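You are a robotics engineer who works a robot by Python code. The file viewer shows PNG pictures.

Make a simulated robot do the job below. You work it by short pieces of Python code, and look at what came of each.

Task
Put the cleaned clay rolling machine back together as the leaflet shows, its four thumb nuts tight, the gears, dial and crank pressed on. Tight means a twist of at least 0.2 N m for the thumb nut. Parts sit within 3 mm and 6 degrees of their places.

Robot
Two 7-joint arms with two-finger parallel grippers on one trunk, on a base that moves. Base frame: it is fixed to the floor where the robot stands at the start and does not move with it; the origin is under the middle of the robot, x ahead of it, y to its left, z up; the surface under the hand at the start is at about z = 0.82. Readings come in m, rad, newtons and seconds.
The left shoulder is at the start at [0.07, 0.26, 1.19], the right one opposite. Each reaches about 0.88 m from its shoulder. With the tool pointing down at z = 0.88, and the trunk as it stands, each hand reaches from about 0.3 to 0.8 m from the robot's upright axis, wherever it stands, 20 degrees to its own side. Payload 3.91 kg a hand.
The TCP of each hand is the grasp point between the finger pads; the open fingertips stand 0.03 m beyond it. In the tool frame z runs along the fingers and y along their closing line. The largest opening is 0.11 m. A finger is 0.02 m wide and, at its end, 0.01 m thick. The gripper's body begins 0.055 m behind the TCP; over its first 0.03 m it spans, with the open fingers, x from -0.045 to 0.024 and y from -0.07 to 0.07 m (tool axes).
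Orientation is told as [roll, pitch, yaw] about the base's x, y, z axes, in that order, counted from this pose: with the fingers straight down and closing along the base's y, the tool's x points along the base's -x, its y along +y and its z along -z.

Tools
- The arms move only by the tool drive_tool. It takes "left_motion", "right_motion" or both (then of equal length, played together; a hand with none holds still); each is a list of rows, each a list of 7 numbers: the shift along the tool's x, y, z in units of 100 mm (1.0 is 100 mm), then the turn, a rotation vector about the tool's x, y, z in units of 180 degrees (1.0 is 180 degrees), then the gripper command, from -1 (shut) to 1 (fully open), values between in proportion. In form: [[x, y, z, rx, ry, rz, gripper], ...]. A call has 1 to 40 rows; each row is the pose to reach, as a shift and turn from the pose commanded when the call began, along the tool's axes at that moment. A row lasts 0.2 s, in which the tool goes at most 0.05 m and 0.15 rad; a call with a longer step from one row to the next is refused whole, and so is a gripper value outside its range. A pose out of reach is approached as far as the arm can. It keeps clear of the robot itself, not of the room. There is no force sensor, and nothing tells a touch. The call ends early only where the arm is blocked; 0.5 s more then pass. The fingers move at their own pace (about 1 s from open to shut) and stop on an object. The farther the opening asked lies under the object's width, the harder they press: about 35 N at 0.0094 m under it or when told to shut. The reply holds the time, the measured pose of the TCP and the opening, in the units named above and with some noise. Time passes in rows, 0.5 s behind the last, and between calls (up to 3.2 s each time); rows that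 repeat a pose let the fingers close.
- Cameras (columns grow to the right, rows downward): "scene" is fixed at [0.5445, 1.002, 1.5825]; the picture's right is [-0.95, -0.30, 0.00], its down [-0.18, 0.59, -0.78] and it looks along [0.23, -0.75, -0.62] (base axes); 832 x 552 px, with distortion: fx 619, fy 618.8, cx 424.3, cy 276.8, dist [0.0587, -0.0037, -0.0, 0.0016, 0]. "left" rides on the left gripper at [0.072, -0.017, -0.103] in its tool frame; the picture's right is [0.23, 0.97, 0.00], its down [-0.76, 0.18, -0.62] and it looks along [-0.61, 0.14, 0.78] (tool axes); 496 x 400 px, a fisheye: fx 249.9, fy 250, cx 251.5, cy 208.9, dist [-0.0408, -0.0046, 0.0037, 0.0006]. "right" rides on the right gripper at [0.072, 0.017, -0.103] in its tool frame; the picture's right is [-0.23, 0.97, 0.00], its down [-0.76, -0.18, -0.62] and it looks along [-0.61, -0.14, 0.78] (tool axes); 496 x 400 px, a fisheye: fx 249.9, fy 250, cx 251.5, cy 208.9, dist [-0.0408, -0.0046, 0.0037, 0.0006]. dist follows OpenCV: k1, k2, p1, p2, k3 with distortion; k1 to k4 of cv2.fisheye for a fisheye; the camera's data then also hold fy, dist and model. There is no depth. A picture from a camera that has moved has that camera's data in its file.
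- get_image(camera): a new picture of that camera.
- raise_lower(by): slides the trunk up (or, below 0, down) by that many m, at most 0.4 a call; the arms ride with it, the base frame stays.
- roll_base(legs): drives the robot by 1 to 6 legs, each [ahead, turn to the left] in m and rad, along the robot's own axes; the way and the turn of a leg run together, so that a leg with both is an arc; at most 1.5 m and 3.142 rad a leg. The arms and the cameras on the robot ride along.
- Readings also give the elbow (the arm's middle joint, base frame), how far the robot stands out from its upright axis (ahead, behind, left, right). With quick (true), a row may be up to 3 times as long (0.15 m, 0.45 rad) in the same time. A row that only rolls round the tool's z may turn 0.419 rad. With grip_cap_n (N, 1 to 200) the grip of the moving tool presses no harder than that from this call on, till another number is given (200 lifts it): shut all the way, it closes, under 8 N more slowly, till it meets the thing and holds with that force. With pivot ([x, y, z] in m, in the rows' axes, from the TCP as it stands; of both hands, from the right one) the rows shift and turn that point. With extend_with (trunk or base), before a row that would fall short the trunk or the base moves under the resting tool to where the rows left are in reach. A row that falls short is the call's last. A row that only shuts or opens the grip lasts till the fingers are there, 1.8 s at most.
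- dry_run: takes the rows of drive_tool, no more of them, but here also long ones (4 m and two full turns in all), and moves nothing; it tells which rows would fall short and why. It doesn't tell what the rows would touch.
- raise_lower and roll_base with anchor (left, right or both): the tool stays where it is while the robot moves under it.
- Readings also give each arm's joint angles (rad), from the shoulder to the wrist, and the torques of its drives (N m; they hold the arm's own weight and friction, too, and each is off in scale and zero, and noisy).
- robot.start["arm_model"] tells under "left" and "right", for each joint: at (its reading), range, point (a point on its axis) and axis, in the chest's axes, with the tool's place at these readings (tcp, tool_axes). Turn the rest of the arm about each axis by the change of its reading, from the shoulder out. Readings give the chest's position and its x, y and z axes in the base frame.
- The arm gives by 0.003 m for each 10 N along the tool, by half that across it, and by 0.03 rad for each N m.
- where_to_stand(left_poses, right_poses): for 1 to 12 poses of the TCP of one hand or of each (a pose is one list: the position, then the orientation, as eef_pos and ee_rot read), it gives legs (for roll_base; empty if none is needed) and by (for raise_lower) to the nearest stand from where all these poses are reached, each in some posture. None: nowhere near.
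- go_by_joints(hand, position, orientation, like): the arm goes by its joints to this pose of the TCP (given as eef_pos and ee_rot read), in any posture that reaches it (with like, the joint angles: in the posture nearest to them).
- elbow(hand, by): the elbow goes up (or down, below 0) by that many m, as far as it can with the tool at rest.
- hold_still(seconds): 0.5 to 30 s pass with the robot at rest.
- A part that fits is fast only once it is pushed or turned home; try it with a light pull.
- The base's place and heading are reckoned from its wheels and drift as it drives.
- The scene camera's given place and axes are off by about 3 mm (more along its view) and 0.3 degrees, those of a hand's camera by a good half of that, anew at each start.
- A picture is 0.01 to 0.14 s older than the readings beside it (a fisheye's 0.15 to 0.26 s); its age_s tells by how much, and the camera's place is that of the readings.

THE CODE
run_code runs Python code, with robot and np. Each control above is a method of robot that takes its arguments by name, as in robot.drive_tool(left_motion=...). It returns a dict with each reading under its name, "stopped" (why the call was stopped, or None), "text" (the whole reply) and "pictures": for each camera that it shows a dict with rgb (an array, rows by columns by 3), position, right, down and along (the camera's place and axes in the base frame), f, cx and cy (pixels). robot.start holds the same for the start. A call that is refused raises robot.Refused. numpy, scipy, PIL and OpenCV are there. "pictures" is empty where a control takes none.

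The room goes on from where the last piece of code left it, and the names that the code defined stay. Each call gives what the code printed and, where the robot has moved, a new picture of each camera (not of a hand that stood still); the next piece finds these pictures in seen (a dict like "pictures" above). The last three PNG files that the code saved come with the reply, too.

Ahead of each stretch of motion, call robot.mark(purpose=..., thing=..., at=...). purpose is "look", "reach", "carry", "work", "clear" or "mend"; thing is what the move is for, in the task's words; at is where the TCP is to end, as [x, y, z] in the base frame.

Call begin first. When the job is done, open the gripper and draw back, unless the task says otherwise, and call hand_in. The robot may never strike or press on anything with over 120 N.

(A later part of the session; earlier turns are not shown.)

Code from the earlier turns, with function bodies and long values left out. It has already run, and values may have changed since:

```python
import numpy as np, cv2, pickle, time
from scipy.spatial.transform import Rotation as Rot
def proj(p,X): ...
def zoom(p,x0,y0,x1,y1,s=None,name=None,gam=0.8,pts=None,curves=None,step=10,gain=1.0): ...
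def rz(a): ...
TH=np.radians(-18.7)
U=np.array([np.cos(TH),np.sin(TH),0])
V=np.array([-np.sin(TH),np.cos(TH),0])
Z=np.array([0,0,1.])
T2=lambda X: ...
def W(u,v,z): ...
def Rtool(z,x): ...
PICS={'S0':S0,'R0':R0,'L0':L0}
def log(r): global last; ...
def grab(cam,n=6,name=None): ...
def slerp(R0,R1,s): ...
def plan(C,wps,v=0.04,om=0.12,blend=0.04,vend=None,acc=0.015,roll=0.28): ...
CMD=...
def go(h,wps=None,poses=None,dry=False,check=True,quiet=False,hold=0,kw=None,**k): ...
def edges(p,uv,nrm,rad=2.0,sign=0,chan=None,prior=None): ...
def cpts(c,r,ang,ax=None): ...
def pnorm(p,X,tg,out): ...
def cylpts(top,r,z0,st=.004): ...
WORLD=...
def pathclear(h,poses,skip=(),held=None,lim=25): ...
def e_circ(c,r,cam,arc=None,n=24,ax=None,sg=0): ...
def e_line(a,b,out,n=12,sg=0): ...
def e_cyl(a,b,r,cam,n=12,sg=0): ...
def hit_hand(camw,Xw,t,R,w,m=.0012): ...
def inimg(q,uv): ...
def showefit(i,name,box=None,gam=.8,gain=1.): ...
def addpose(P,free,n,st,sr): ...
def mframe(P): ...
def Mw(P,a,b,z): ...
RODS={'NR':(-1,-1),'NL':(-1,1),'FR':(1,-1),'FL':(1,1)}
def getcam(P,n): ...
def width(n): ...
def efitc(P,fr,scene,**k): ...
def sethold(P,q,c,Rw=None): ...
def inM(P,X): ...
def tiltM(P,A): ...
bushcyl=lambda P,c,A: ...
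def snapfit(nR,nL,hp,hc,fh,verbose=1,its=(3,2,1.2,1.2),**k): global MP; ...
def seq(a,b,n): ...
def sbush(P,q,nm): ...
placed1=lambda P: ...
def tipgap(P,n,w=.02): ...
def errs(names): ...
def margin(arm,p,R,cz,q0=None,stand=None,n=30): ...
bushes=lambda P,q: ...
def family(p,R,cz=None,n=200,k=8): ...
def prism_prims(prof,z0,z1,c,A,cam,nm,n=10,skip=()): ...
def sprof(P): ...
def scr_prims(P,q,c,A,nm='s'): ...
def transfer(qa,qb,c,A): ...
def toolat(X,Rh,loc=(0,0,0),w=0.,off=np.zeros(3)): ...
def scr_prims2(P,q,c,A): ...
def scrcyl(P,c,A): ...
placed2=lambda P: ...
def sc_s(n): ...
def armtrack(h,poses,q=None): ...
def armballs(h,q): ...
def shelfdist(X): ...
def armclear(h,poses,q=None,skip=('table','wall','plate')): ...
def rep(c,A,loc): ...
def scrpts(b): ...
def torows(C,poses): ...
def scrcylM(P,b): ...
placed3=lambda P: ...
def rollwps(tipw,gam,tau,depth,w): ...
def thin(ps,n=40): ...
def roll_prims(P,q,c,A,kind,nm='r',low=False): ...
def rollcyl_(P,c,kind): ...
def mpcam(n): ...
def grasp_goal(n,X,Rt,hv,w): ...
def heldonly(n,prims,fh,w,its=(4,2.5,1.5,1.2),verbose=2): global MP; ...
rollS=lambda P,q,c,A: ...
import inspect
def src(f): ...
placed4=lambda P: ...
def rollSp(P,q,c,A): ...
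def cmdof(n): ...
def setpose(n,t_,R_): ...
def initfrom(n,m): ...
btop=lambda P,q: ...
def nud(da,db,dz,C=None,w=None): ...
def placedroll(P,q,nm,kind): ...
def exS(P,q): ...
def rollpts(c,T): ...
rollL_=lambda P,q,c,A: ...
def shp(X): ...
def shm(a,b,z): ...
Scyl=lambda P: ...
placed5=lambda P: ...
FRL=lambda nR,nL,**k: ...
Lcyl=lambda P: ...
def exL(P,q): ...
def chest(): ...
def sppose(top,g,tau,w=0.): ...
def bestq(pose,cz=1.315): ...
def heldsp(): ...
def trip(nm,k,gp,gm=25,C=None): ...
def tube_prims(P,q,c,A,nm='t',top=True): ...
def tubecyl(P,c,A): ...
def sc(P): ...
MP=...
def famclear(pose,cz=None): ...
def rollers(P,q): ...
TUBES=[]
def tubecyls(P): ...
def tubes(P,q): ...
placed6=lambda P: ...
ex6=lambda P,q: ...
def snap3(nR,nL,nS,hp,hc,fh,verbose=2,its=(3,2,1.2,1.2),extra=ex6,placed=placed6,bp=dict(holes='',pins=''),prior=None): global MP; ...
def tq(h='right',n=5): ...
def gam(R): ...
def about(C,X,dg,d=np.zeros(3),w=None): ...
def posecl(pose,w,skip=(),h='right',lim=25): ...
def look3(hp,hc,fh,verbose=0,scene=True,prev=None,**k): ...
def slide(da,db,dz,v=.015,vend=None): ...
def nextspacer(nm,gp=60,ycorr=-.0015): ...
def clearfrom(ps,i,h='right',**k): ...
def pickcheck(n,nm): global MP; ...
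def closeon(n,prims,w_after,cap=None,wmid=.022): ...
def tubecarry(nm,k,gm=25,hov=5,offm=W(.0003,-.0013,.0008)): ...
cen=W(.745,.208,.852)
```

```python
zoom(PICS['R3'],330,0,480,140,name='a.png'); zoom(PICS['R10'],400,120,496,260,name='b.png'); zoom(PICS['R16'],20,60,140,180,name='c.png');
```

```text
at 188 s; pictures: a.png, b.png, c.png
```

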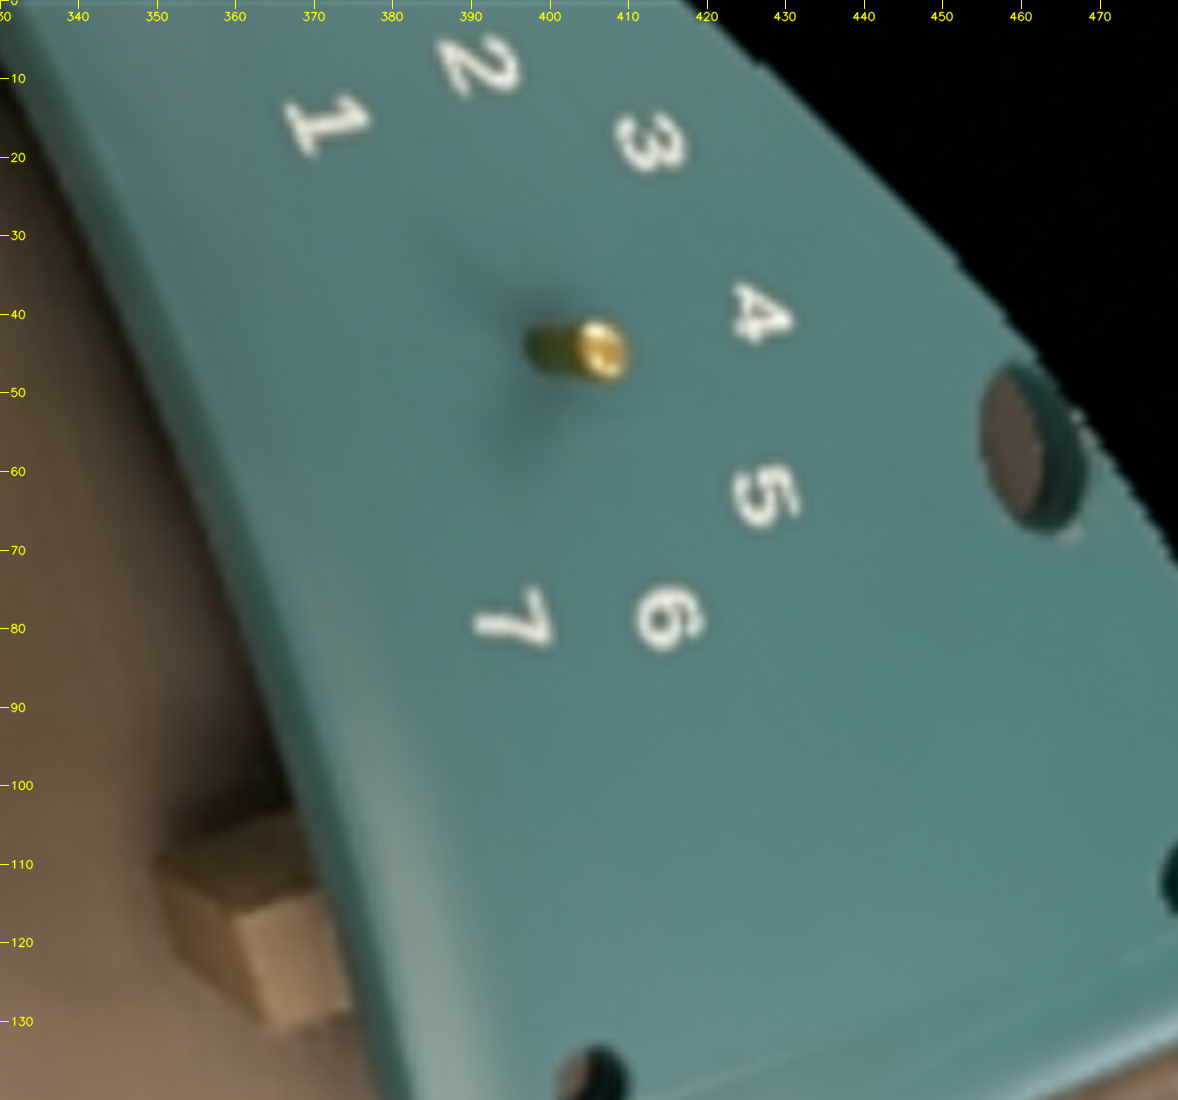

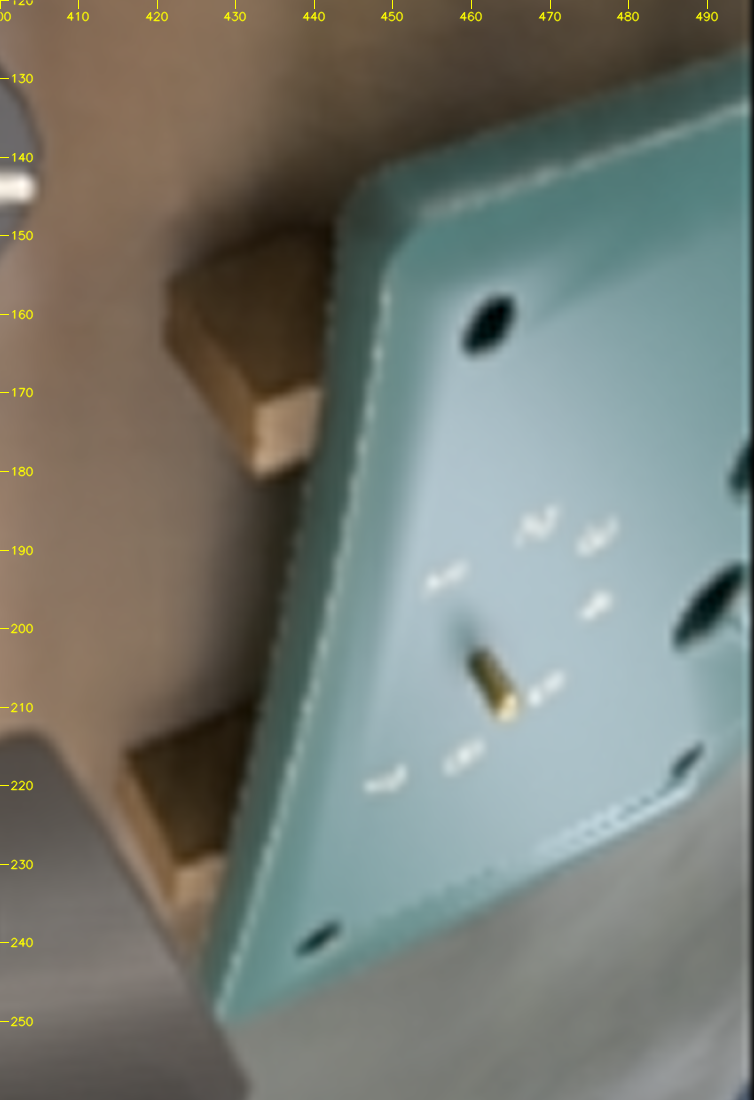

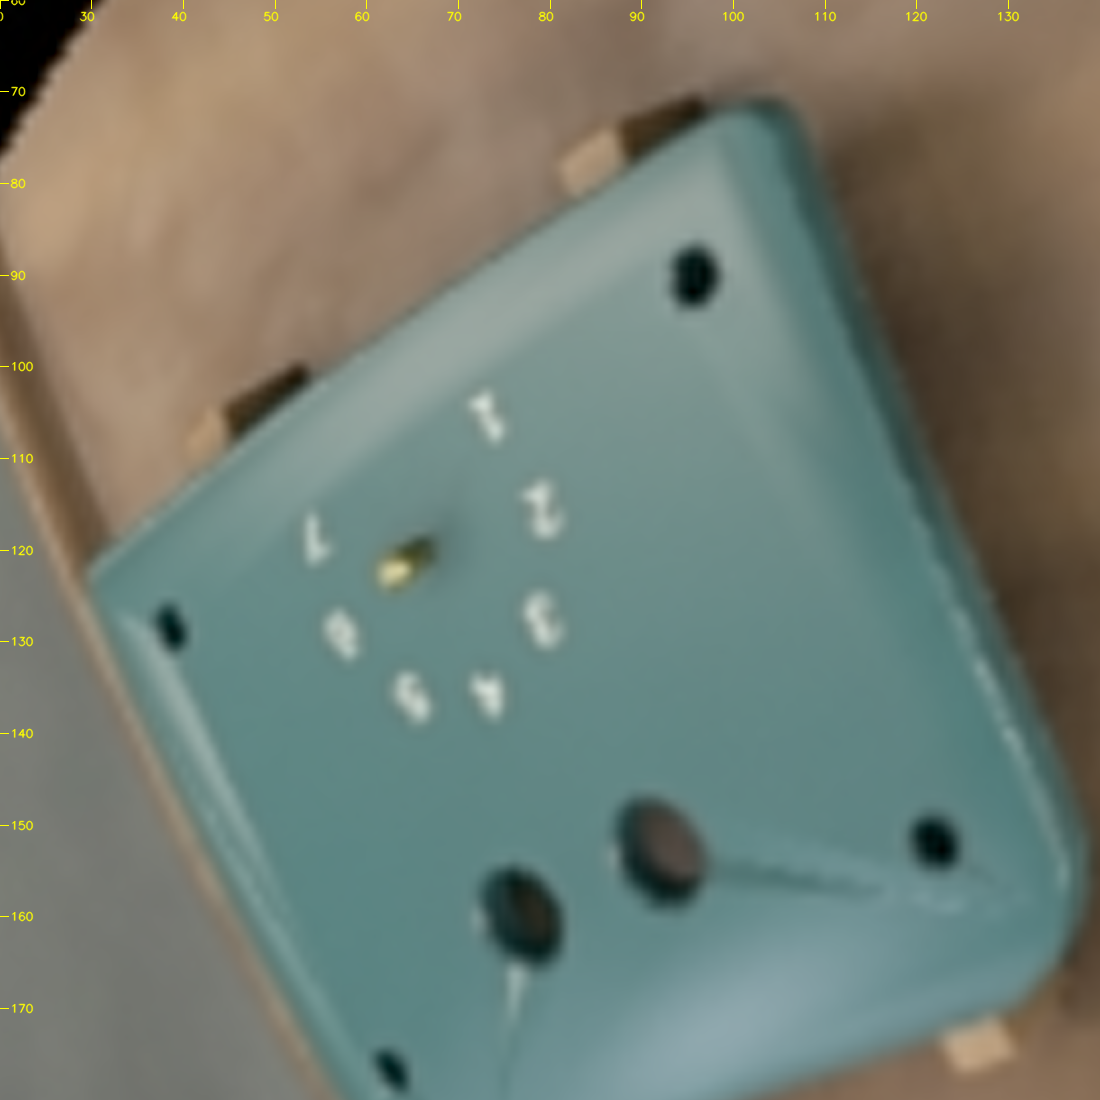

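```python
MP.update(Pu=745.2,Pv=208.1,Pz=851.6,Pyaw=0.,Pan=-53.,Paf=60.,Pb=70.,Pth=8.,Prc=22.,Prh=3.35,PrH=7.2,Ppa=-25.,Ppr=2.,Pph=9.)
TE=(.8,-.4,-.4); RBc=(-.7,0,.7)
def plate_prims(P,q,c,A,nm='p',pin=True):
    cam=q['position']; cl=A.T@(cam-c)*1e3; M=lambda a,b,z:c+A@np.array([a,b,z])*1e-3; pr={}; th=P['Pth']; above=cl[2]>0; below=cl[2]<-th
    for k,a,b,out,side in [('N',(P['Pan'],-60),(P['Pan'],60),(-1,0),cl[0]<P['Pan']),('F',(P['Paf'],-44),(P['Paf'],44),(1,0),cl[0]>P['Paf']),('R',(-44,-P['Pb']),(35,-P['Pb']),(0,-1),cl[1]<-P['Pb']),('L',(-44,P['Pb']),(35,P['Pb']),(0,1),cl[1]>P['Pb'])]:
        ow=A@np.array([*out,0.]); zz=A[:,2]
        if above: z=-th+.25 if side else -.25; o=ow-zz if side else ow+zz
        else: z=-.25 if side else -th+.25; o=ow+zz if side else ow-zz
        ins=np.array([*out,0.])*-.25
        pr[nm+'e'+k]=e_line(M(*(np.array([*a,z])+ins)),M(*(np.array([*b,z])+ins)),o,18,sg=TE)
    if above or below:
        z=0 if above else -th
        for k,(a,b) in RODS.items(): pr[nm+'h'+k]=e_circ(M(a*37,b*54,z),P['Prh']*1e-3,cam,None,14,A,sg=1 if above else 0)
        for k,s in (('R',-1),('L',1)): pr[nm+'H'+k]=e_circ(M(24.8,s*14,z),P['PrH']*1e-3,cam,None,24,A,sg=1 if above else 0)
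    if above and pin:
        a=P['Ppa']; pr[nm+'pf']=e_circ(M(a,0,0),P['Ppr']*1e-3,cam,[120,240],12,A,sg=RBc)
        pr[nm+'ps']=e_cyl(M(a,0,1),M(a,0,P['Pph']-1.5),P['Ppr']*1e-3,cam,4,sg=RBc)
        pr[nm+'pt']=e_circ(M(a,0,P['Pph']-.5),P['Ppr']*1e-3-.0002,cam,[-60,60],12,A,sg=RBc)
    return pr
def trayplate(P): return W(P['Pu'],P['Pv'],P['Pz'])*1e-3, rz(TH+np.pi+P['Pyaw']*1e-3)
NS=['R3','R10','R16','R36','R30','R9','R2']
sv=dict(MP)
def sc(P):
    c,A=trayplate(P); out=[]
    for n in NS:
        q=getcam(P,n); out.append((q,plate_prims(P,q,c,A),lambda nm,X,q=q,n=n:hit_hand(q['position'],X,*q['T'],width(n),.002)))
    return out
fr=dict(Pu=2,Pv=2,Pz=2,Pyaw=10,Pan=1.5,Paf=1.5,Pb=1.5,Pth=1,Prh=.3,PrH=.3,Ppa=1,Ppr=.3,Pph=2)
for n in NS: addpose(MP,fr,n,.8,1.8)
Q=efitc(MP,fr,sc,its=(3,2,1.2,1.2),verbose=2)
showefit(0,'a.png',(330,0,480,140)); showefit(1,'b.png',(400,120,496,260)); showefit(3,'c.png',(20,0,170,150));
```

```text
Pu=745.22(0.33) Pv=208.57(0.34) Pz=851.27(0.38) Pyaw=2.77(1.18) Pan=-53.18(0.14) Paf=60.98(0.15) Pb=70.23(0.12) Pth=6.80(0.23) Prh=3.34(0.05) PrH=7.28(0.06) Ppa=-24.96(0.14) Ppr=1.79(0.07) Pph=8.46(0.24) R3.x=-0.31(0.36) R3.rx=-0.38(1.73) R3.y=0.49(0.38) R3.ry=-0.56(1.72) R3.z=-0.36(0.44) R3.rz=0.29(1.59) R10.x=-1.03(0.42) R10.rx=-2.41(1.44) R10.y=0.28(0.57) R10.ry=-0.88(1.70) R10.z=-0.93(0.51) R10.rz=-0.02(1.56) R16.x=0.58(0.41) R16.rx=2.56(1.50) R16.y=-0.58(0.43) R16.ry=-0.99(1.58) R16.z=0.78(0.51) R16.rz=-1.22(1.39) R36.x=0.55(0.44) R36.rx=-0.13(1.61) R36.y=-0.33(0.44) R36.ry=-1.67(1.55) R36.z=1.21(0.52) R36.rz=0.00(1.45) R30.x=-0.45(0.44) R30.rx=0.25(1.51) R30.y=-0.24(0.44) R30.ry=0.24(1.51) R30.z=0.22(0.52) R30.rz=-0.55(1.45) R9.x=0.85(0.41) R9.rx=-1.29(1.48) R9.y=0.86(0.49) R9.ry=-1.07(1.63) R9.z=-0.48(0.53) R9.rz=-1.13(1.48) R2.x=-0.22(0.36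) R2.rx=-0.72(1.71) R2.y=-0.55(0.39) R2.ry=0.26(1.64) R2.z=-0.38(0.46) R2.rz=0.88(1.43)
   peN:13/-0.16/0.26 peR:18/-0.07/0.07 phNR:14/-0.26/0.27 ppf:4/0.28/0.28 pps:8/-0.07/0.15 ppt:4/0.06/0.12
   peN:9/-0.10/0.29 peR:10/-0.14/0.14 peL:8/-0.33/0.33 phNL:14/-0.01/0.10 phFR:13/0.06/0.19 pHR:13/0.25/0.26 ppf:4/0.81/0.81 pps:8/0.11/0.16 ppt:4/-0.01/0.09
   peN:18/-0.16/0.16 peF:18/-0.06/0.10 peR:18/0.25/0.25 peL:18/0.18/0.19 phNR:14/0.08/0.08 phNL:14/-0.04/0.12 phFR:14/0.15/0.15 phFL:14/0.12/0.20 pHR:24/0.06/0.12 pHL:24/-0.09/0.17 ppf:4/0.61/0.61 pps:8/-0.11/0.11 ppt:4/-0.24/0.24
   peN:14/0.02/0.04 peF:18/0.01/0.10 peR:18/0.11/0.11 phNR:14/0.11/0.11 phFR:13/-0.07/0.12 phFL:14/-0.09/0.19 pHR:24/-0.19/0.26 pHL:24/-0.02/0.24 ppf:4/0.69/0.69 pps:8/-0.23/0.23 ppt:4/-0.37/0.37
   peN:18/0.02/0.04 peF:18/0.05/0.11 peR:18/-0.05/0.08 peL:18/0.51/0.51 phNR:14/0.09/0.22 phNL:14/0.08/0.12 phFR:14/0.06/0.11 phFL:14/-0.12/0.14 pHR:24/-0.04/0.16 pHL:24/-0.11/0.20 ppf:4/0.75/0.75 pps:8/-0.28/0.28 ppt:4/-0.12/0.12
   peN:12/-0.13/0.19 peF:5/-0.27/0.27 peR:12/-0.03/0.12 peL:13/-0.09/0.11 phNL:14/-0.02/0.08 phFR:13/0.16/0.21 pHR:24/0.10/0.26 pHL:24/0.08/0.22 ppf:4/0.67/0.67 pps:8/-0.00/0.10 ppt:4/0.22/0.22
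   peN:15/0.20/0.20 peF:2/-0.14/0.34 peR:18/-0.13/0.13 phNR:14/-0.00/0.08 phFR:14/0.10/0.13 pHR:24/0.18/0.21 pHL:9/-0.02/0.11 ppf:4/0.40/0.40 pps:8/-0.16/0.16 ppt:4/0.09/0.13
at 188 s; pictures: a.png, b.png, c.png
```

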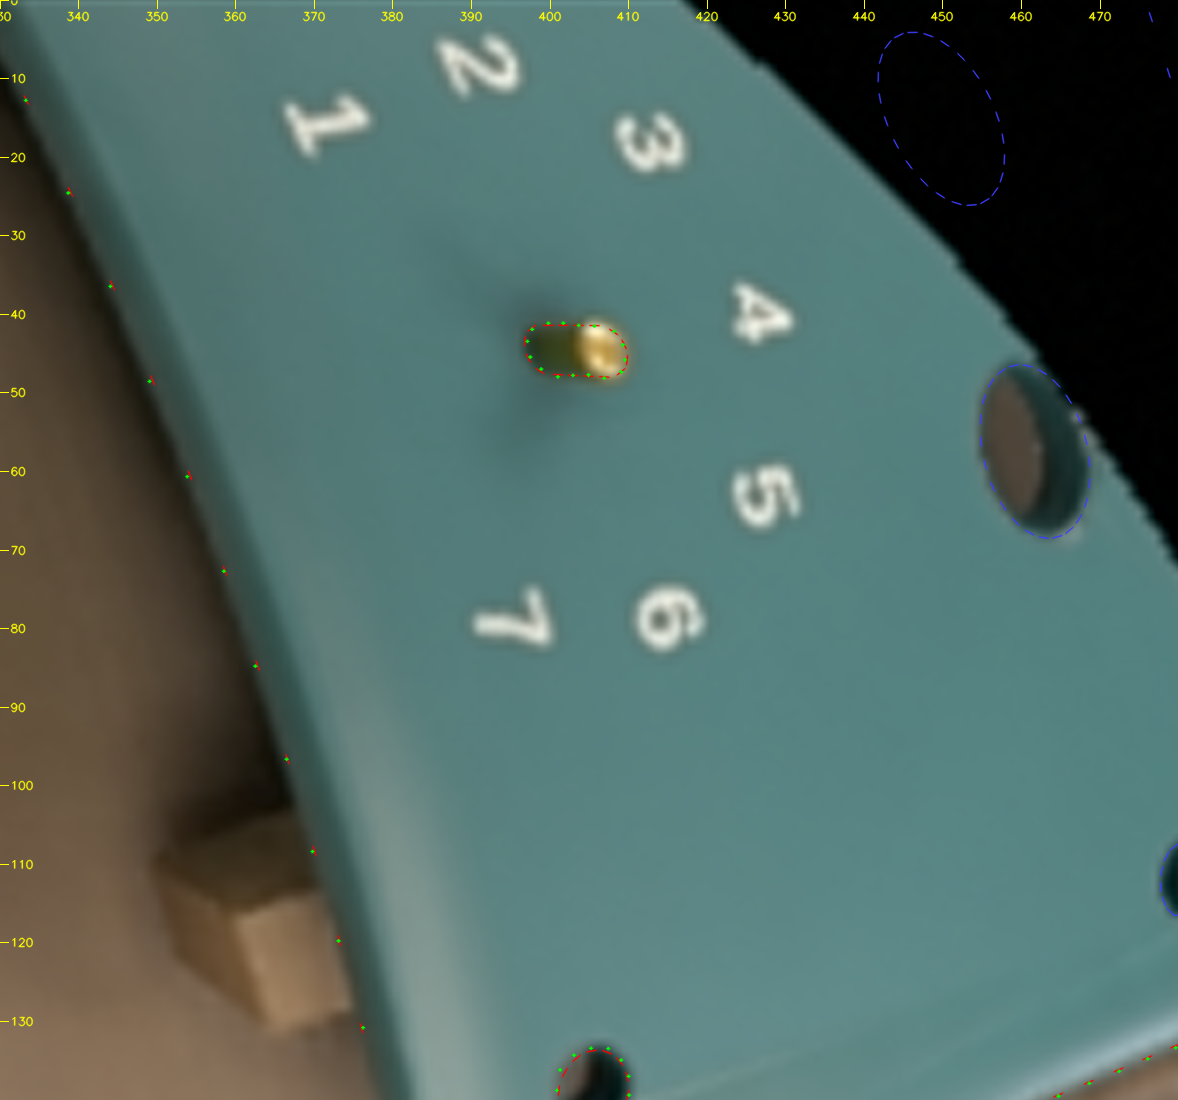

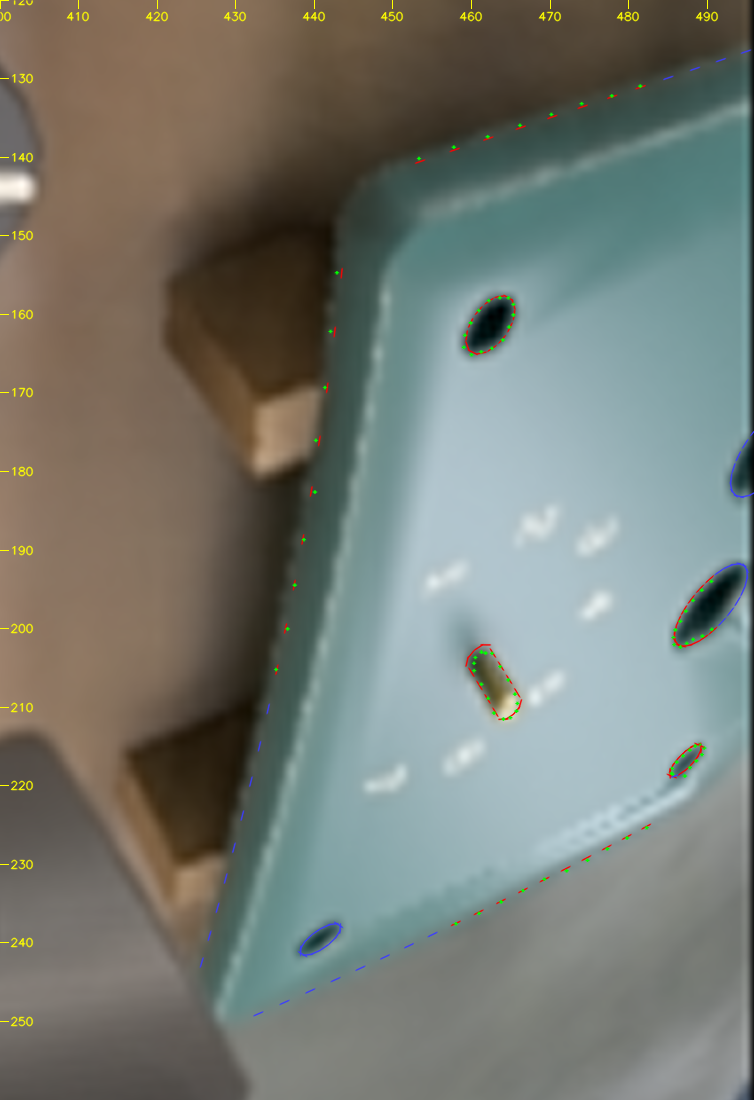

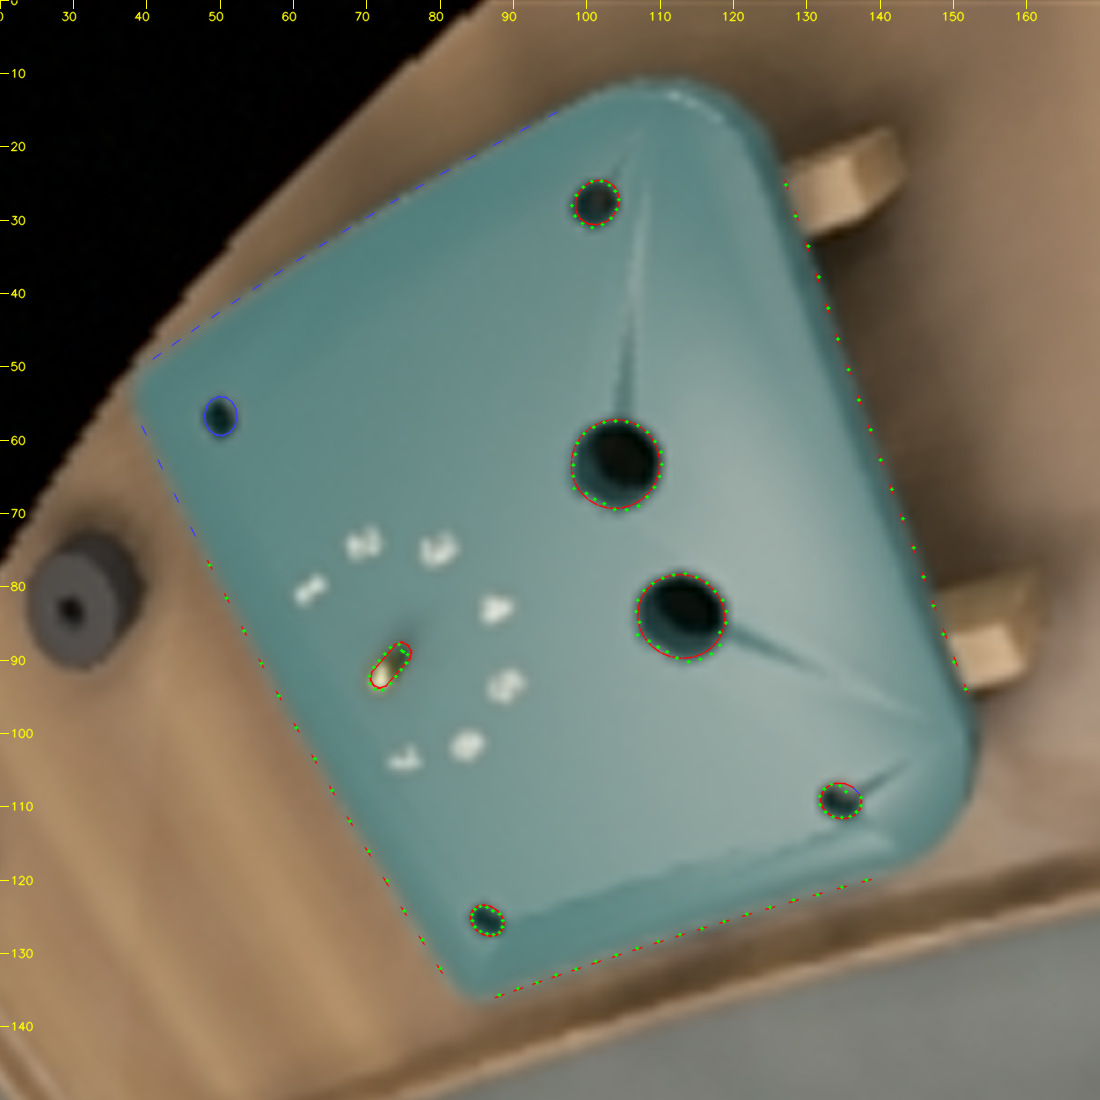

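```python
MP=Q
MP.update(Pth=7.6,Ppr=1.95,Pph=8.3,Pan=-53.1,Paf=60.7,Pb=70.1)
def plategrip(beta,side):
    """tool pose in the plate's frame; side=+1: camera at +b"""
    be=np.radians(beta); z=np.array([np.sin(be),0,-np.cos(be)]); R=Rtool(z,[0,side,0]); e=np.array([np.cos(be),0,np.sin(be)])
    A_=np.array([-53.1,0,-7.6]); B_=np.array([-23.,0,7.]); w=(B_-A_)@e
    tipB=B_+z*(B_[2]-1.2)/np.cos(be); tip=tipB-e*w/2
    return (tip-z*31+R[:,1]*.55)*1e-3,R,w,(tipB-e*w-A_)@z
def platetool(c,A,beta,side,w=0.):
    t_,R_,_,_=plategrip(beta,side); return (c+A@t_,A@R_,w)
cT,AT=trayplate(MP)
for beta in (18,25):
  print(beta,plategrip(beta,1)[2:])
  for side in (1,-1):
    for cz in (1.31,1.36):
        print(' side',side,cz,'tray',bestq(platetool(cT,AT,beta,side),cz))
    for z in (184,136):
        p=platetool(Mw(MP,0,0,z),mframe(MP)[1],beta,side); m=bestq(p)
        print('   machine',z,m,None if m is None else round(min(shelfdist(c)-r for c,r in armballs('right',m[1]))*1e3),posecl(p,.047))
```

```text
18 (np.float64(33.13844925835836), np.float64(1.5144672933586238))
 side 1 1.31 tray (np.float64(0.27), [1.43, 0.97, -2.11, 1.14, -1.19, 0.38, 0.62])
 side 1 1.36 tray (np.float64(0.39), [1.32, 0.89, -2.15, 1.01, -1.07, 0.43, 0.61])
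   machine 184 (np.float64(0.31), [1.84, 0.66, -2.09, 1.68, -1.16, -0.14, -1.68]) 81 {}
   machine 136 (np.float64(0.37), [1.73, 0.65, -2.09, 1.64, -1.1, -0.21, -1.71]) 97 {'scrL': (13.5, 'finger'), 'scrR': (13.5, 'finger'), 'rL': (24.6, 'finger')}
 side -1 1.31 tray (np.float64(0.34), [1.48, 0.95, -2.21, 1.15, -1.13, 0.42, -2.49])
 side -1 1.36 tray (np.float64(0.35), [1.28, 0.89, -2.08, 0.98, -1.12, 0.4, -2.57])
   machine 184 (np.float64(0.25), [1.79, 0.68, -2.01, 1.68, -1.21, -0.17, 1.44]) 84 {}
   machine 136 (np.float64(0.38), [1.74, 0.65, -2.1, 1.65, -1.09, -0.21, 1.44]) 97 {'scrL': (13.1, 'finger'), 'scrR': (13.1, 'finger')}
25 (np.float64(33.450091011217374), np.float64(5.888307917642418))
 side 1 1.31 tray (np.float64(0.22), [1.44, 0.82, -2.34, 0.94, -1.17, 0.66, 0.55])
 side 1 1.36 tray (np.float64(0.21), [1.22, 0.71, -2.18, 0.61, -1.26, 0.67, 0.36])
   machine 184 (np.float64(0.33), [1.84, 0.66, -2.13, 1.78, -1.13, -0.3, -1.6]) 94 {}
   machine 136 (np.float64(0.4), [1.74, 0.65, -2.14, 1.73, -1.06, -0.38, -1.63]) 97 {'scrL': (14.3, 'finger'), 'scrR': (14.3, 'finger')}
 side -1 1.31 tray (np.float64(0.21), [1.4, 0.82, -2.23, 0.88, -1.26, 0.61, -2.66])
 side -1 1.36 tray (np.float64(0.23), [1.23, 0.7, -2.21, 0.61, -1.24, 0.69, -2.77])
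   machine 184 (np.float64(0.26), [1.79, 0.68, -2.03, 1.78, -1.2, -0.34, 1.52]) 95 {}
   machine 136 (np.float64(0.32), [1.67, 0.68, -2.01, 1.72, -1.15, -0.42, 1.48]) 105 {'scrL': (13.7, 'finger'), 'scrR': (13.7, 'finger')}
at 188 s; pictures: none, as the robot has not moved
```

```python
BETA=24
C=CMD['right']; G=platetool(cT,AT,BETA,1,.048)
bk=-C[1][:,2].copy(); bk[2]=0; bk/=np.linalg.norm(bk)
Gh=(G[0]+Z*.004,G[1],.048); pre=(G[0]-G[1][:,2]*.02+Z*.03,G[1],.048)
wps=[(C[0]+Z*.02+bk*.02,C[1],.026),(C[0]+Z*.03+bk*.07,slerp(C[1],G[1],.12),.03),(W(.78,.25,.98),slerp(C[1],G[1],.8),.048),pre,Gh]
psA=plan(C,wps,v=.045,om=.14,blend=[.012,.03,.06,.02],slow=(.015,.01))
print(len(psA),pathclear('right',psA),armclear('right',psA))
def platepath(Gc,n_rot=12):
    cM=Mw(MP,0,0,184); AM=mframe(MP)[1]; H=platetool(cM,AM,BETA,1)
    tot=(np.arctan2((AM@AT.T)[1,0],(AM@AT.T)[0,0]))%(2*np.pi)
    out=[(Gc[0]+Z*.035,Gc[1],0.)]; p0=Gc[0]+Z*.035; p1=W(.79,.26,H[0][2]+.008)
    for s in np.arange(1,n_rot+1)/n_rot:
        sp=min(1,s/.75); pos=p0+(p1-p0)*sp if s<=.75 else p1+(H[0]-V*.05-U*.02+Z*.008-p1)*(s-.75)/.25
        out.append((pos,rz(tot*s)@Gc[1],0.))
    return out+[H]
wB=platepath((G[0],G[1],0.)); S_=platetool(Mw(MP,0,0,136),mframe(MP)[1],BETA,1)
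allp=thin(psA,14)+[(G[0],G[1],0.)]+wB+[S_]
print(armclear('right',allp)); go('right',poses=allp,dry=True);
for q,e in armtrack('right',allp)[::4]: print(np.round(q,2),round(e,4))
```

```text
15 {'NR': (9.2, 'finger', 0), 'scrR': (23.3, 'finger', 0), 'TNR': (4.0, 'finger', 0), 'plate': (3.7, 'finger', 13), 'table': (16.3, 'finger', 14)} {'qend': [1.36, 0.86, -2.02, 0.87, -1.39, 0.46, 0.42], 'ikerr': np.float64(0.0001)}
{'qend': [1.78, 0.64, -2.17, 1.73, -1.05, -0.33, -1.63], 'ikerr': np.float64(0.0001)}
30 rows: every row is in reach
[ 0.83  1.14 -1.02  1.87 -0.78 -0.48  1.65] 0.0001
[ 0.85  1.25 -1.    1.98 -0.87 -0.4   1.7 ] 0.0
[ 0.91  1.3  -1.01  1.91 -1.07 -0.14  1.55] 0.0
[ 1.01  1.26 -1.04  1.72 -1.31  0.05  1.29] 0.0
[ 1.45  1.14 -1.67  1.38 -1.47  0.28  0.84] 0.0
[ 1.47  0.94 -1.98  1.01 -1.46  0.42  0.48] 0.0
[ 1.39  0.87 -2.02  0.89 -1.41  0.46  0.41] 0.0
[ 1.35  0.86 -2.03  0.87 -1.38  0.47  0.41] 0.0
[ 1.46  0.9  -2.03  1.01 -1.46  0.4   0.36] 0.0
[ 1.62  0.88 -2.17  1.26 -1.47  0.26  0.11] 0.0
[ 1.76  0.89 -2.25  1.52 -1.47  0.09 -0.15] 0.0
[ 1.88  0.92 -2.28  1.78 -1.46 -0.09 -0.44] 0.0
[ 2.    1.   -2.28  1.99 -1.45 -0.24 -0.83] 0.0
[ 1.98  0.9  -2.23  2.01 -1.31 -0.31 -1.23] 0.0
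[ 1.9   0.72 -2.16  1.85 -1.14 -0.28 -1.6 ] 0.0
at 188 s; pictures: scene
```

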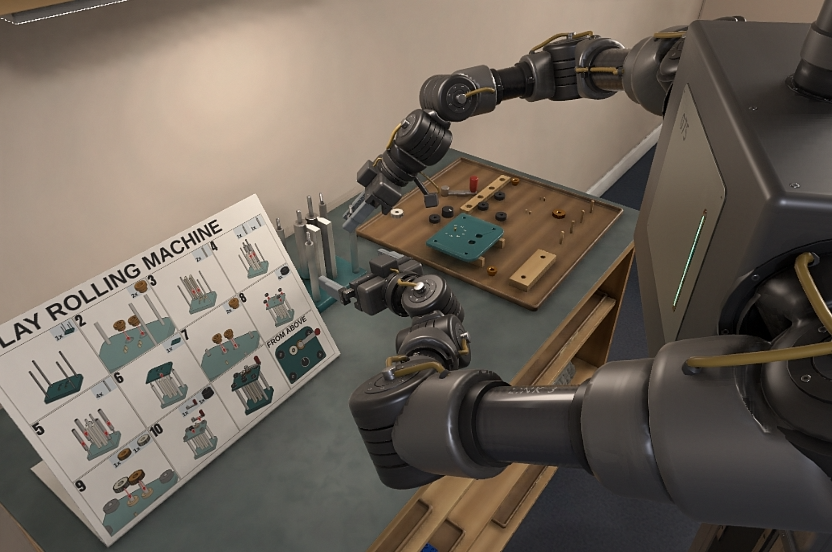

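```python
robot.mark(purpose='reach',thing='top plate',at=[float(x) for x in G[0]])
go('right',poses=psA,hold=2);
grab('right',5,'P4'); grab('scene',6,'P4s'); zoom(PICS['P4'],60,0,440,260,name='a.png',step=20); zoom(PICS['P4s'],390,160,540,280,name='b.png');
```

```text
t 191.9 rows 17 stopped None TCP uvz [0.7915 0.2087 0.8783] err mm uvz [-1.5 -0.   0.1] rot mrad [ 4.   3.1 -2.2] w 0.0478 q [1.414, 0.859, -2.171, 0.927, -1.295, 0.55, 0.482] tq [19.6, 1.78, 3.4, -2.1, -1.11, 0.4, -0.12] chest 1.3051
at 192 s; pictures: scene, right, a.png, b.png
```

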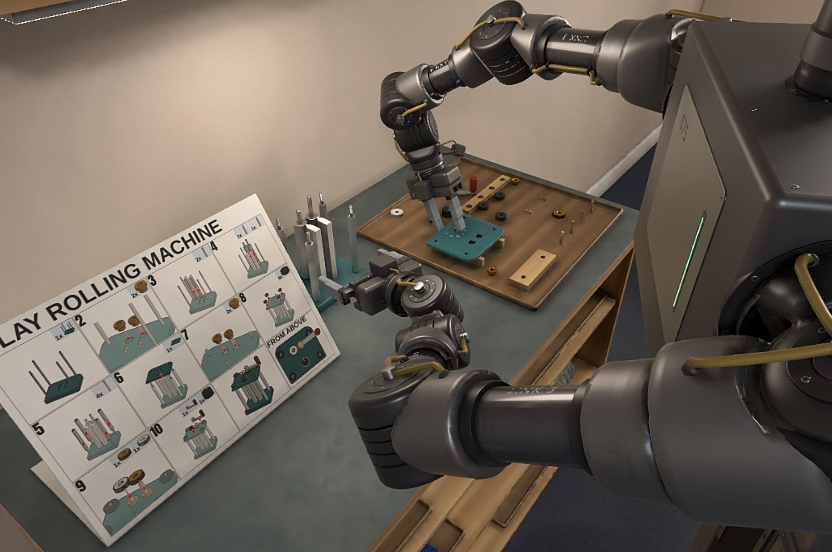

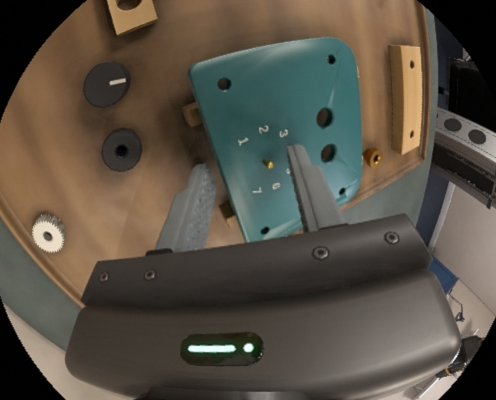

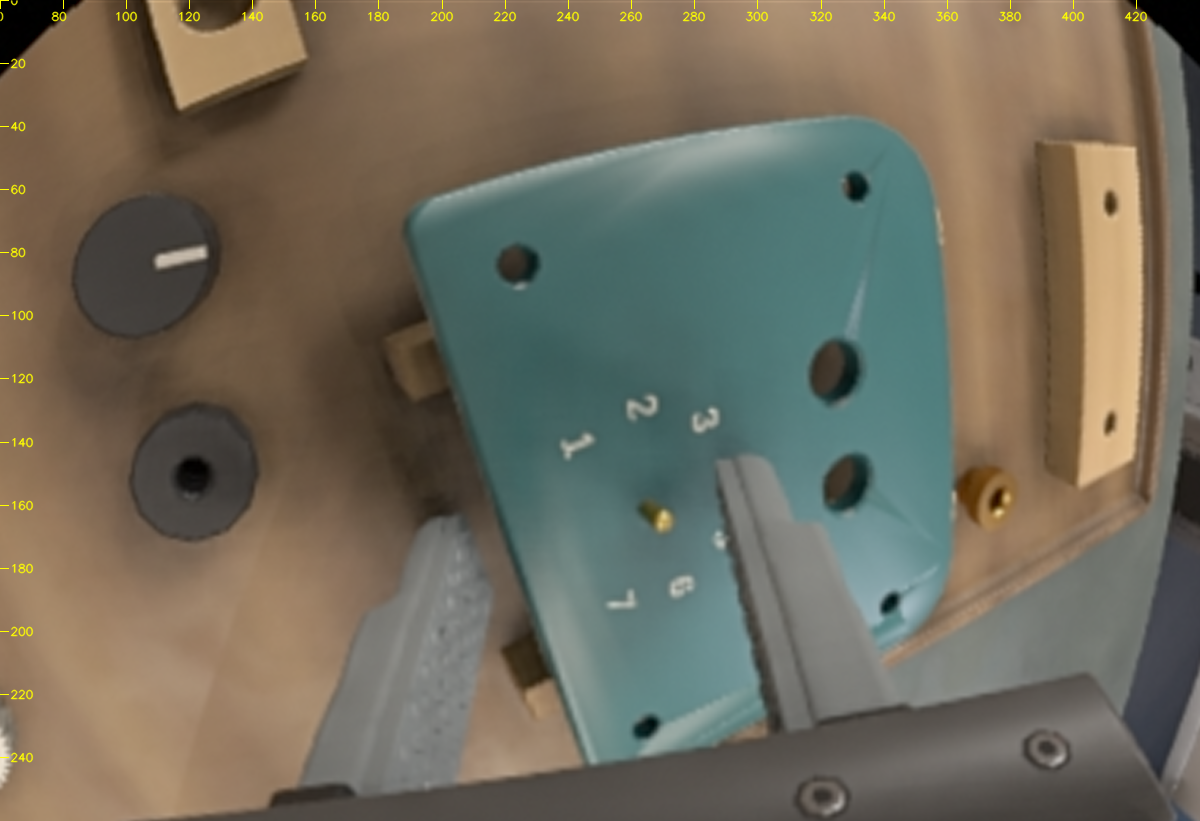

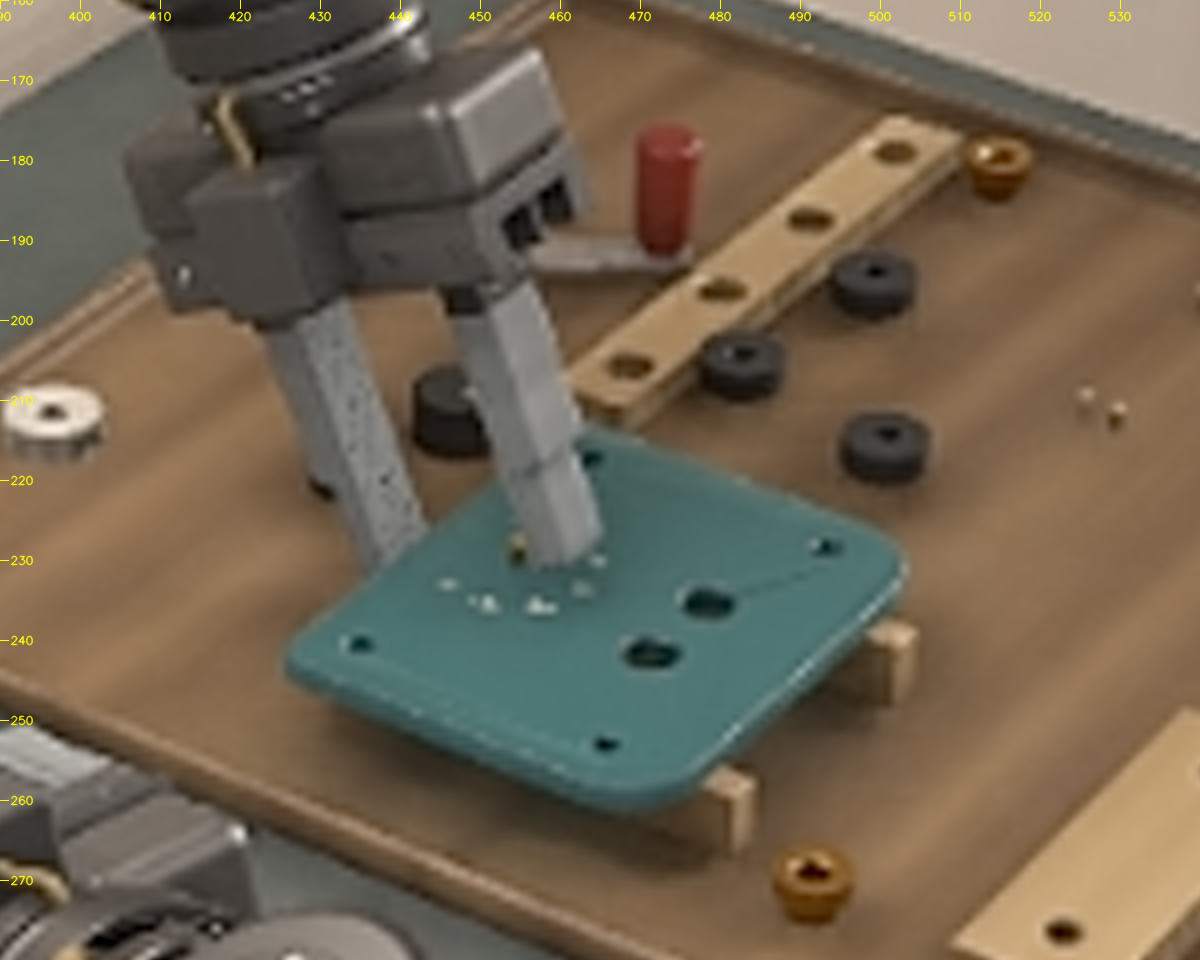

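```python
q=mpcam('P4'); sethold(MP,q,cT,AT)
pp=lambda P,q,c,A:plate_prims(P,q,c,A)
c,A=heldonly('P4',pp,{'h_x':2,'h_y':2,'h_z':2,'h_rx':4,'h_ry':4,'h_rz':5,'Pph':.5,'Ppr':.2,'Pan':.3},.048)
showefit(0,'a.png',(170,20,380,260))
q=getcam(MP,'P4'); Gd=platetool(c,A,BETA,1); t_,R_=q['T']
print('to go uvz',T2(Gd[0]-t_)*1e3,'rot',T2(Rot.from_matrix(Gd[1]@R_.T).as_rotvec())*1e3)
```

```text
h_x=0.63(0.08) h_y=32.38(0.08) h_z=43.39(0.23) h_rx=0.13(2.57) h_ry=-2.48(2.94) h_rz=1.00(1.66) Pph=8.34(0.36) Ppr=1.79(0.11) Pan=-52.85(0.15)
   peN:16/0.10/0.17 peF:18/-0.31/0.31 peL:18/0.01/0.04 phNR:6/0.24/0.24 phNL:13/-0.46/0.46 phFR:11/0.07/0.14 phFL:14/-0.12/0.22 pHR:20/-0.07/0.65 pHL:24/0.15/0.50 ppf:4/0.58/0.58 pps:8/0.07/0.08 ppt:4/-0.02/0.11
[0.7451 0.2079 0.8514] [2.4803 0.1743]
to go uvz [ 0.5678 -0.3934 -3.5495] rot [-3.7642  0.4472  2.9237]
at 192 s; pictures: a.png
```

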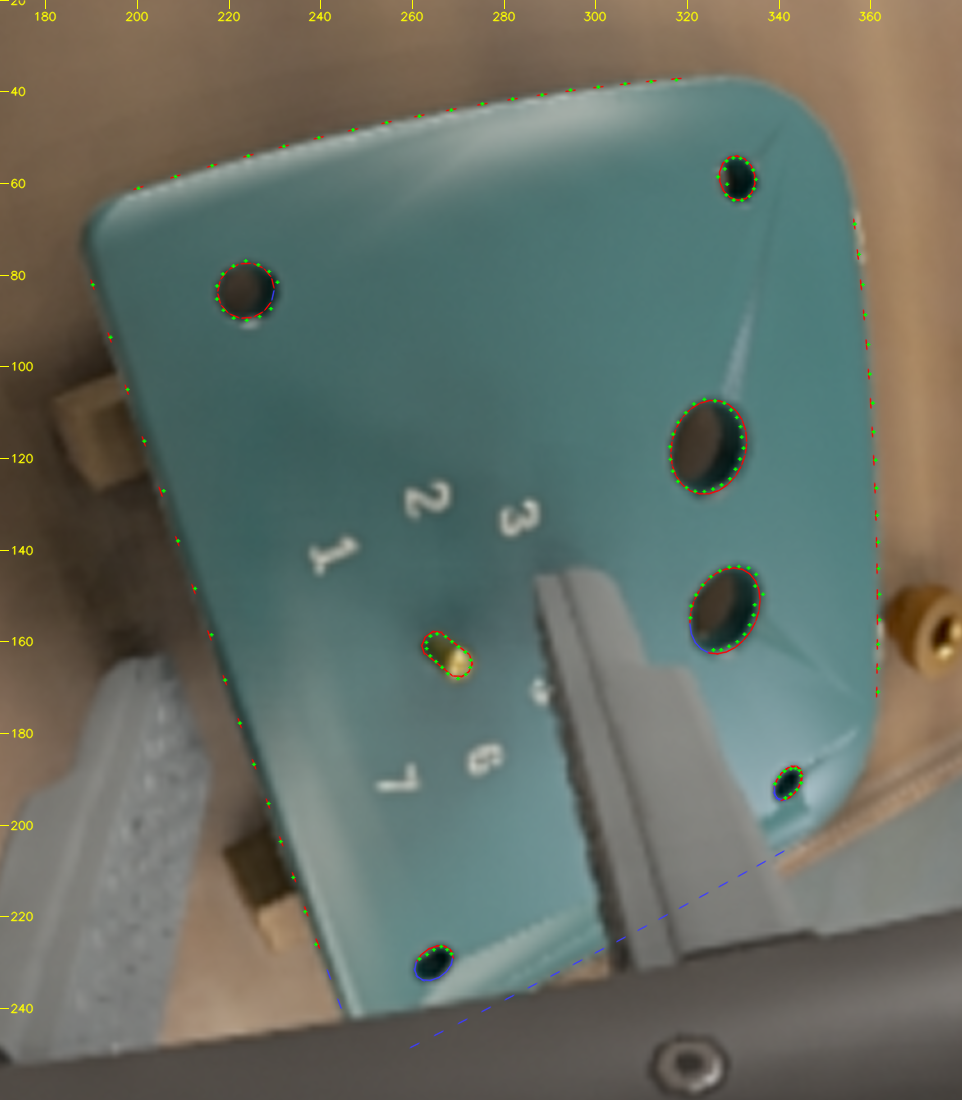

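```python
C=CMD['right']; d=Gd[0]-t_; p1=C[0]+d
go('right',poses=[(C[0]+d*.6,C[1],.045),(p1,C[1],.040),(p1,C[1],.023)],hold=2,kw=dict(grip_cap_n=200))
grab('right',5,'P5'); initfrom('P5','P4'); sethold(MP,getcam(MP,'P5'),c,A)
FP={'h_x':1,'h_y':1,'h_z':1,'h_rx':15,'h_ry':15,'h_rz':15}
c5,A5=heldonly('P5',pp,FP,last['right_gripper_width'])
showefit(0,'a.png',(170,20,380,260));
```

```text
t 194.1 rows 5 stopped None TCP uvz [0.792  0.2087 0.8742] err mm uvz [-1.6  0.4 -0.5] rot mrad [3.  1.1 0.8] w 0.0328 q [1.403, 0.852, -2.173, 0.911, -1.288, 0.555, 0.476] tq [20.18, 1.46, 3.79, -2.21, -1.41, 0.42, 0.05] chest 1.3051
h_x=-0.41(0.08) h_y=34.25(0.09) h_z=40.67(0.29) h_rx=-0.30(2.97) h_ry=-9.69(4.67) h_rz=-0.13(1.81)
   peN:12/0.43/0.43 peF:18/-0.15/0.15 peR:4/-0.26/0.26 peL:18/-0.01/0.09 phNL:14/-0.64/0.64 phFR:14/0.18/0.18 phFL:14/0.03/0.19 pHR:24/0.20/0.34 pHL:24/0.17/0.33 ppf:4/1.14/1.14 pps:8/0.20/0.23 ppt:3/-0.42/0.51
[0.7451 0.2085 0.8511] [12.1739  0.0513]
at 194 s; pictures: scene, right, a.png
```

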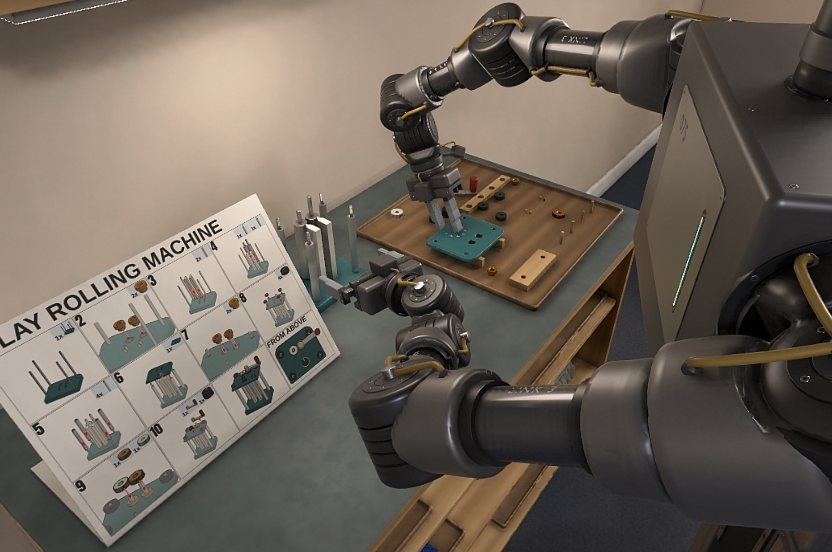

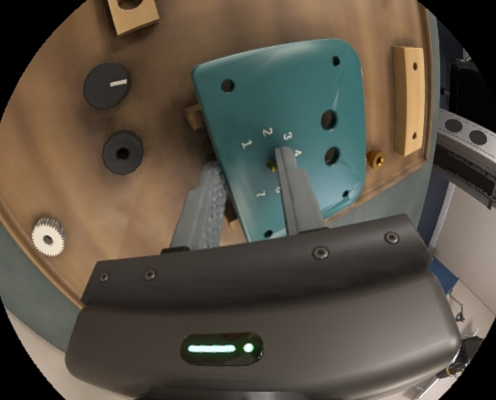

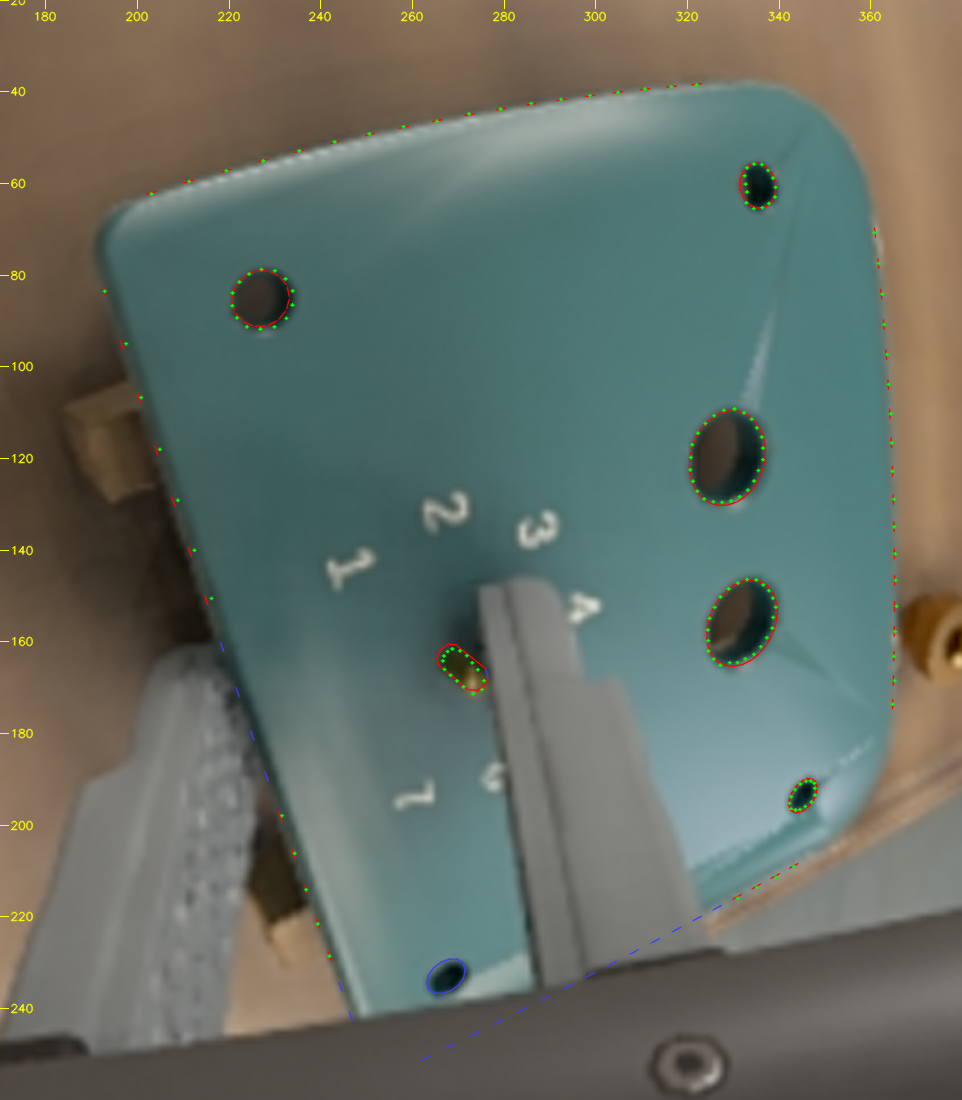

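```python
MP.update(Pph=8.3,Ppr=1.8,Pan=-53.0)
Hm=platetool(Mw(MP,0,0,136),mframe(MP)[1],BETA,1)
robot.mark(purpose='carry',thing='top plate',at=[float(x) for x in Hm[0]])
go('right',poses=[nud(0,0,2),nud(0,0,6),nud(0,0,10),nud(0,0,13)],hold=3)
grab('right',5,'P6'); initfrom('P6','P5')
c6,A6=heldonly('P6',pp,{'h_x':1,'h_y':1.5,'h_z':2,'h_rx':20,'h_ry':60,'h_rz':15},last['right_gripper_width'],its=(6,4,2.5,1.5,1.2))
showefit(0,'a.png',(170,20,380,260)); grab('scene',6,'P6s'); zoom(PICS['P6s'],390,160,540,280,name='b.png');
```

```text
t 195.6 rows 7 stopped None TCP uvz [0.7939 0.2069 0.8879] err mm uvz [ 0.3 -1.4  0.2] rot mrad [ 4.  -1.9 -3.2] w 0.0328 q [1.438, 0.876, -2.162, 0.955, -1.314, 0.532, 0.487] tq [20.1, 1.01, 4.12, -1.99, -1.43, 0.56, -0.06] chest 1.3051
h_x=-0.42(0.08) h_y=34.24(0.09) h_z=41.14(0.31) h_rx=-2.11(3.16) h_ry=-14.26(5.05) h_rz=-1.96(1.83)
   peN:12/0.11/0.12 peF:18/-0.11/0.12 peR:4/-0.23/0.23 peL:18/-0.03/0.06 phNL:13/-0.42/0.42 phFR:14/0.26/0.26 phFL:12/-0.07/0.13 pHR:24/0.27/0.33 pHL:24/0.29/0.37 ppf:1/1.20/1.20 pps:7/-0.16/0.33 ppt:3/-0.97/0.97
[0.7449 0.2085 0.8637] [16.7727 -1.692 ]
at 196 s; pictures: scene, right, a.png, b.png
```

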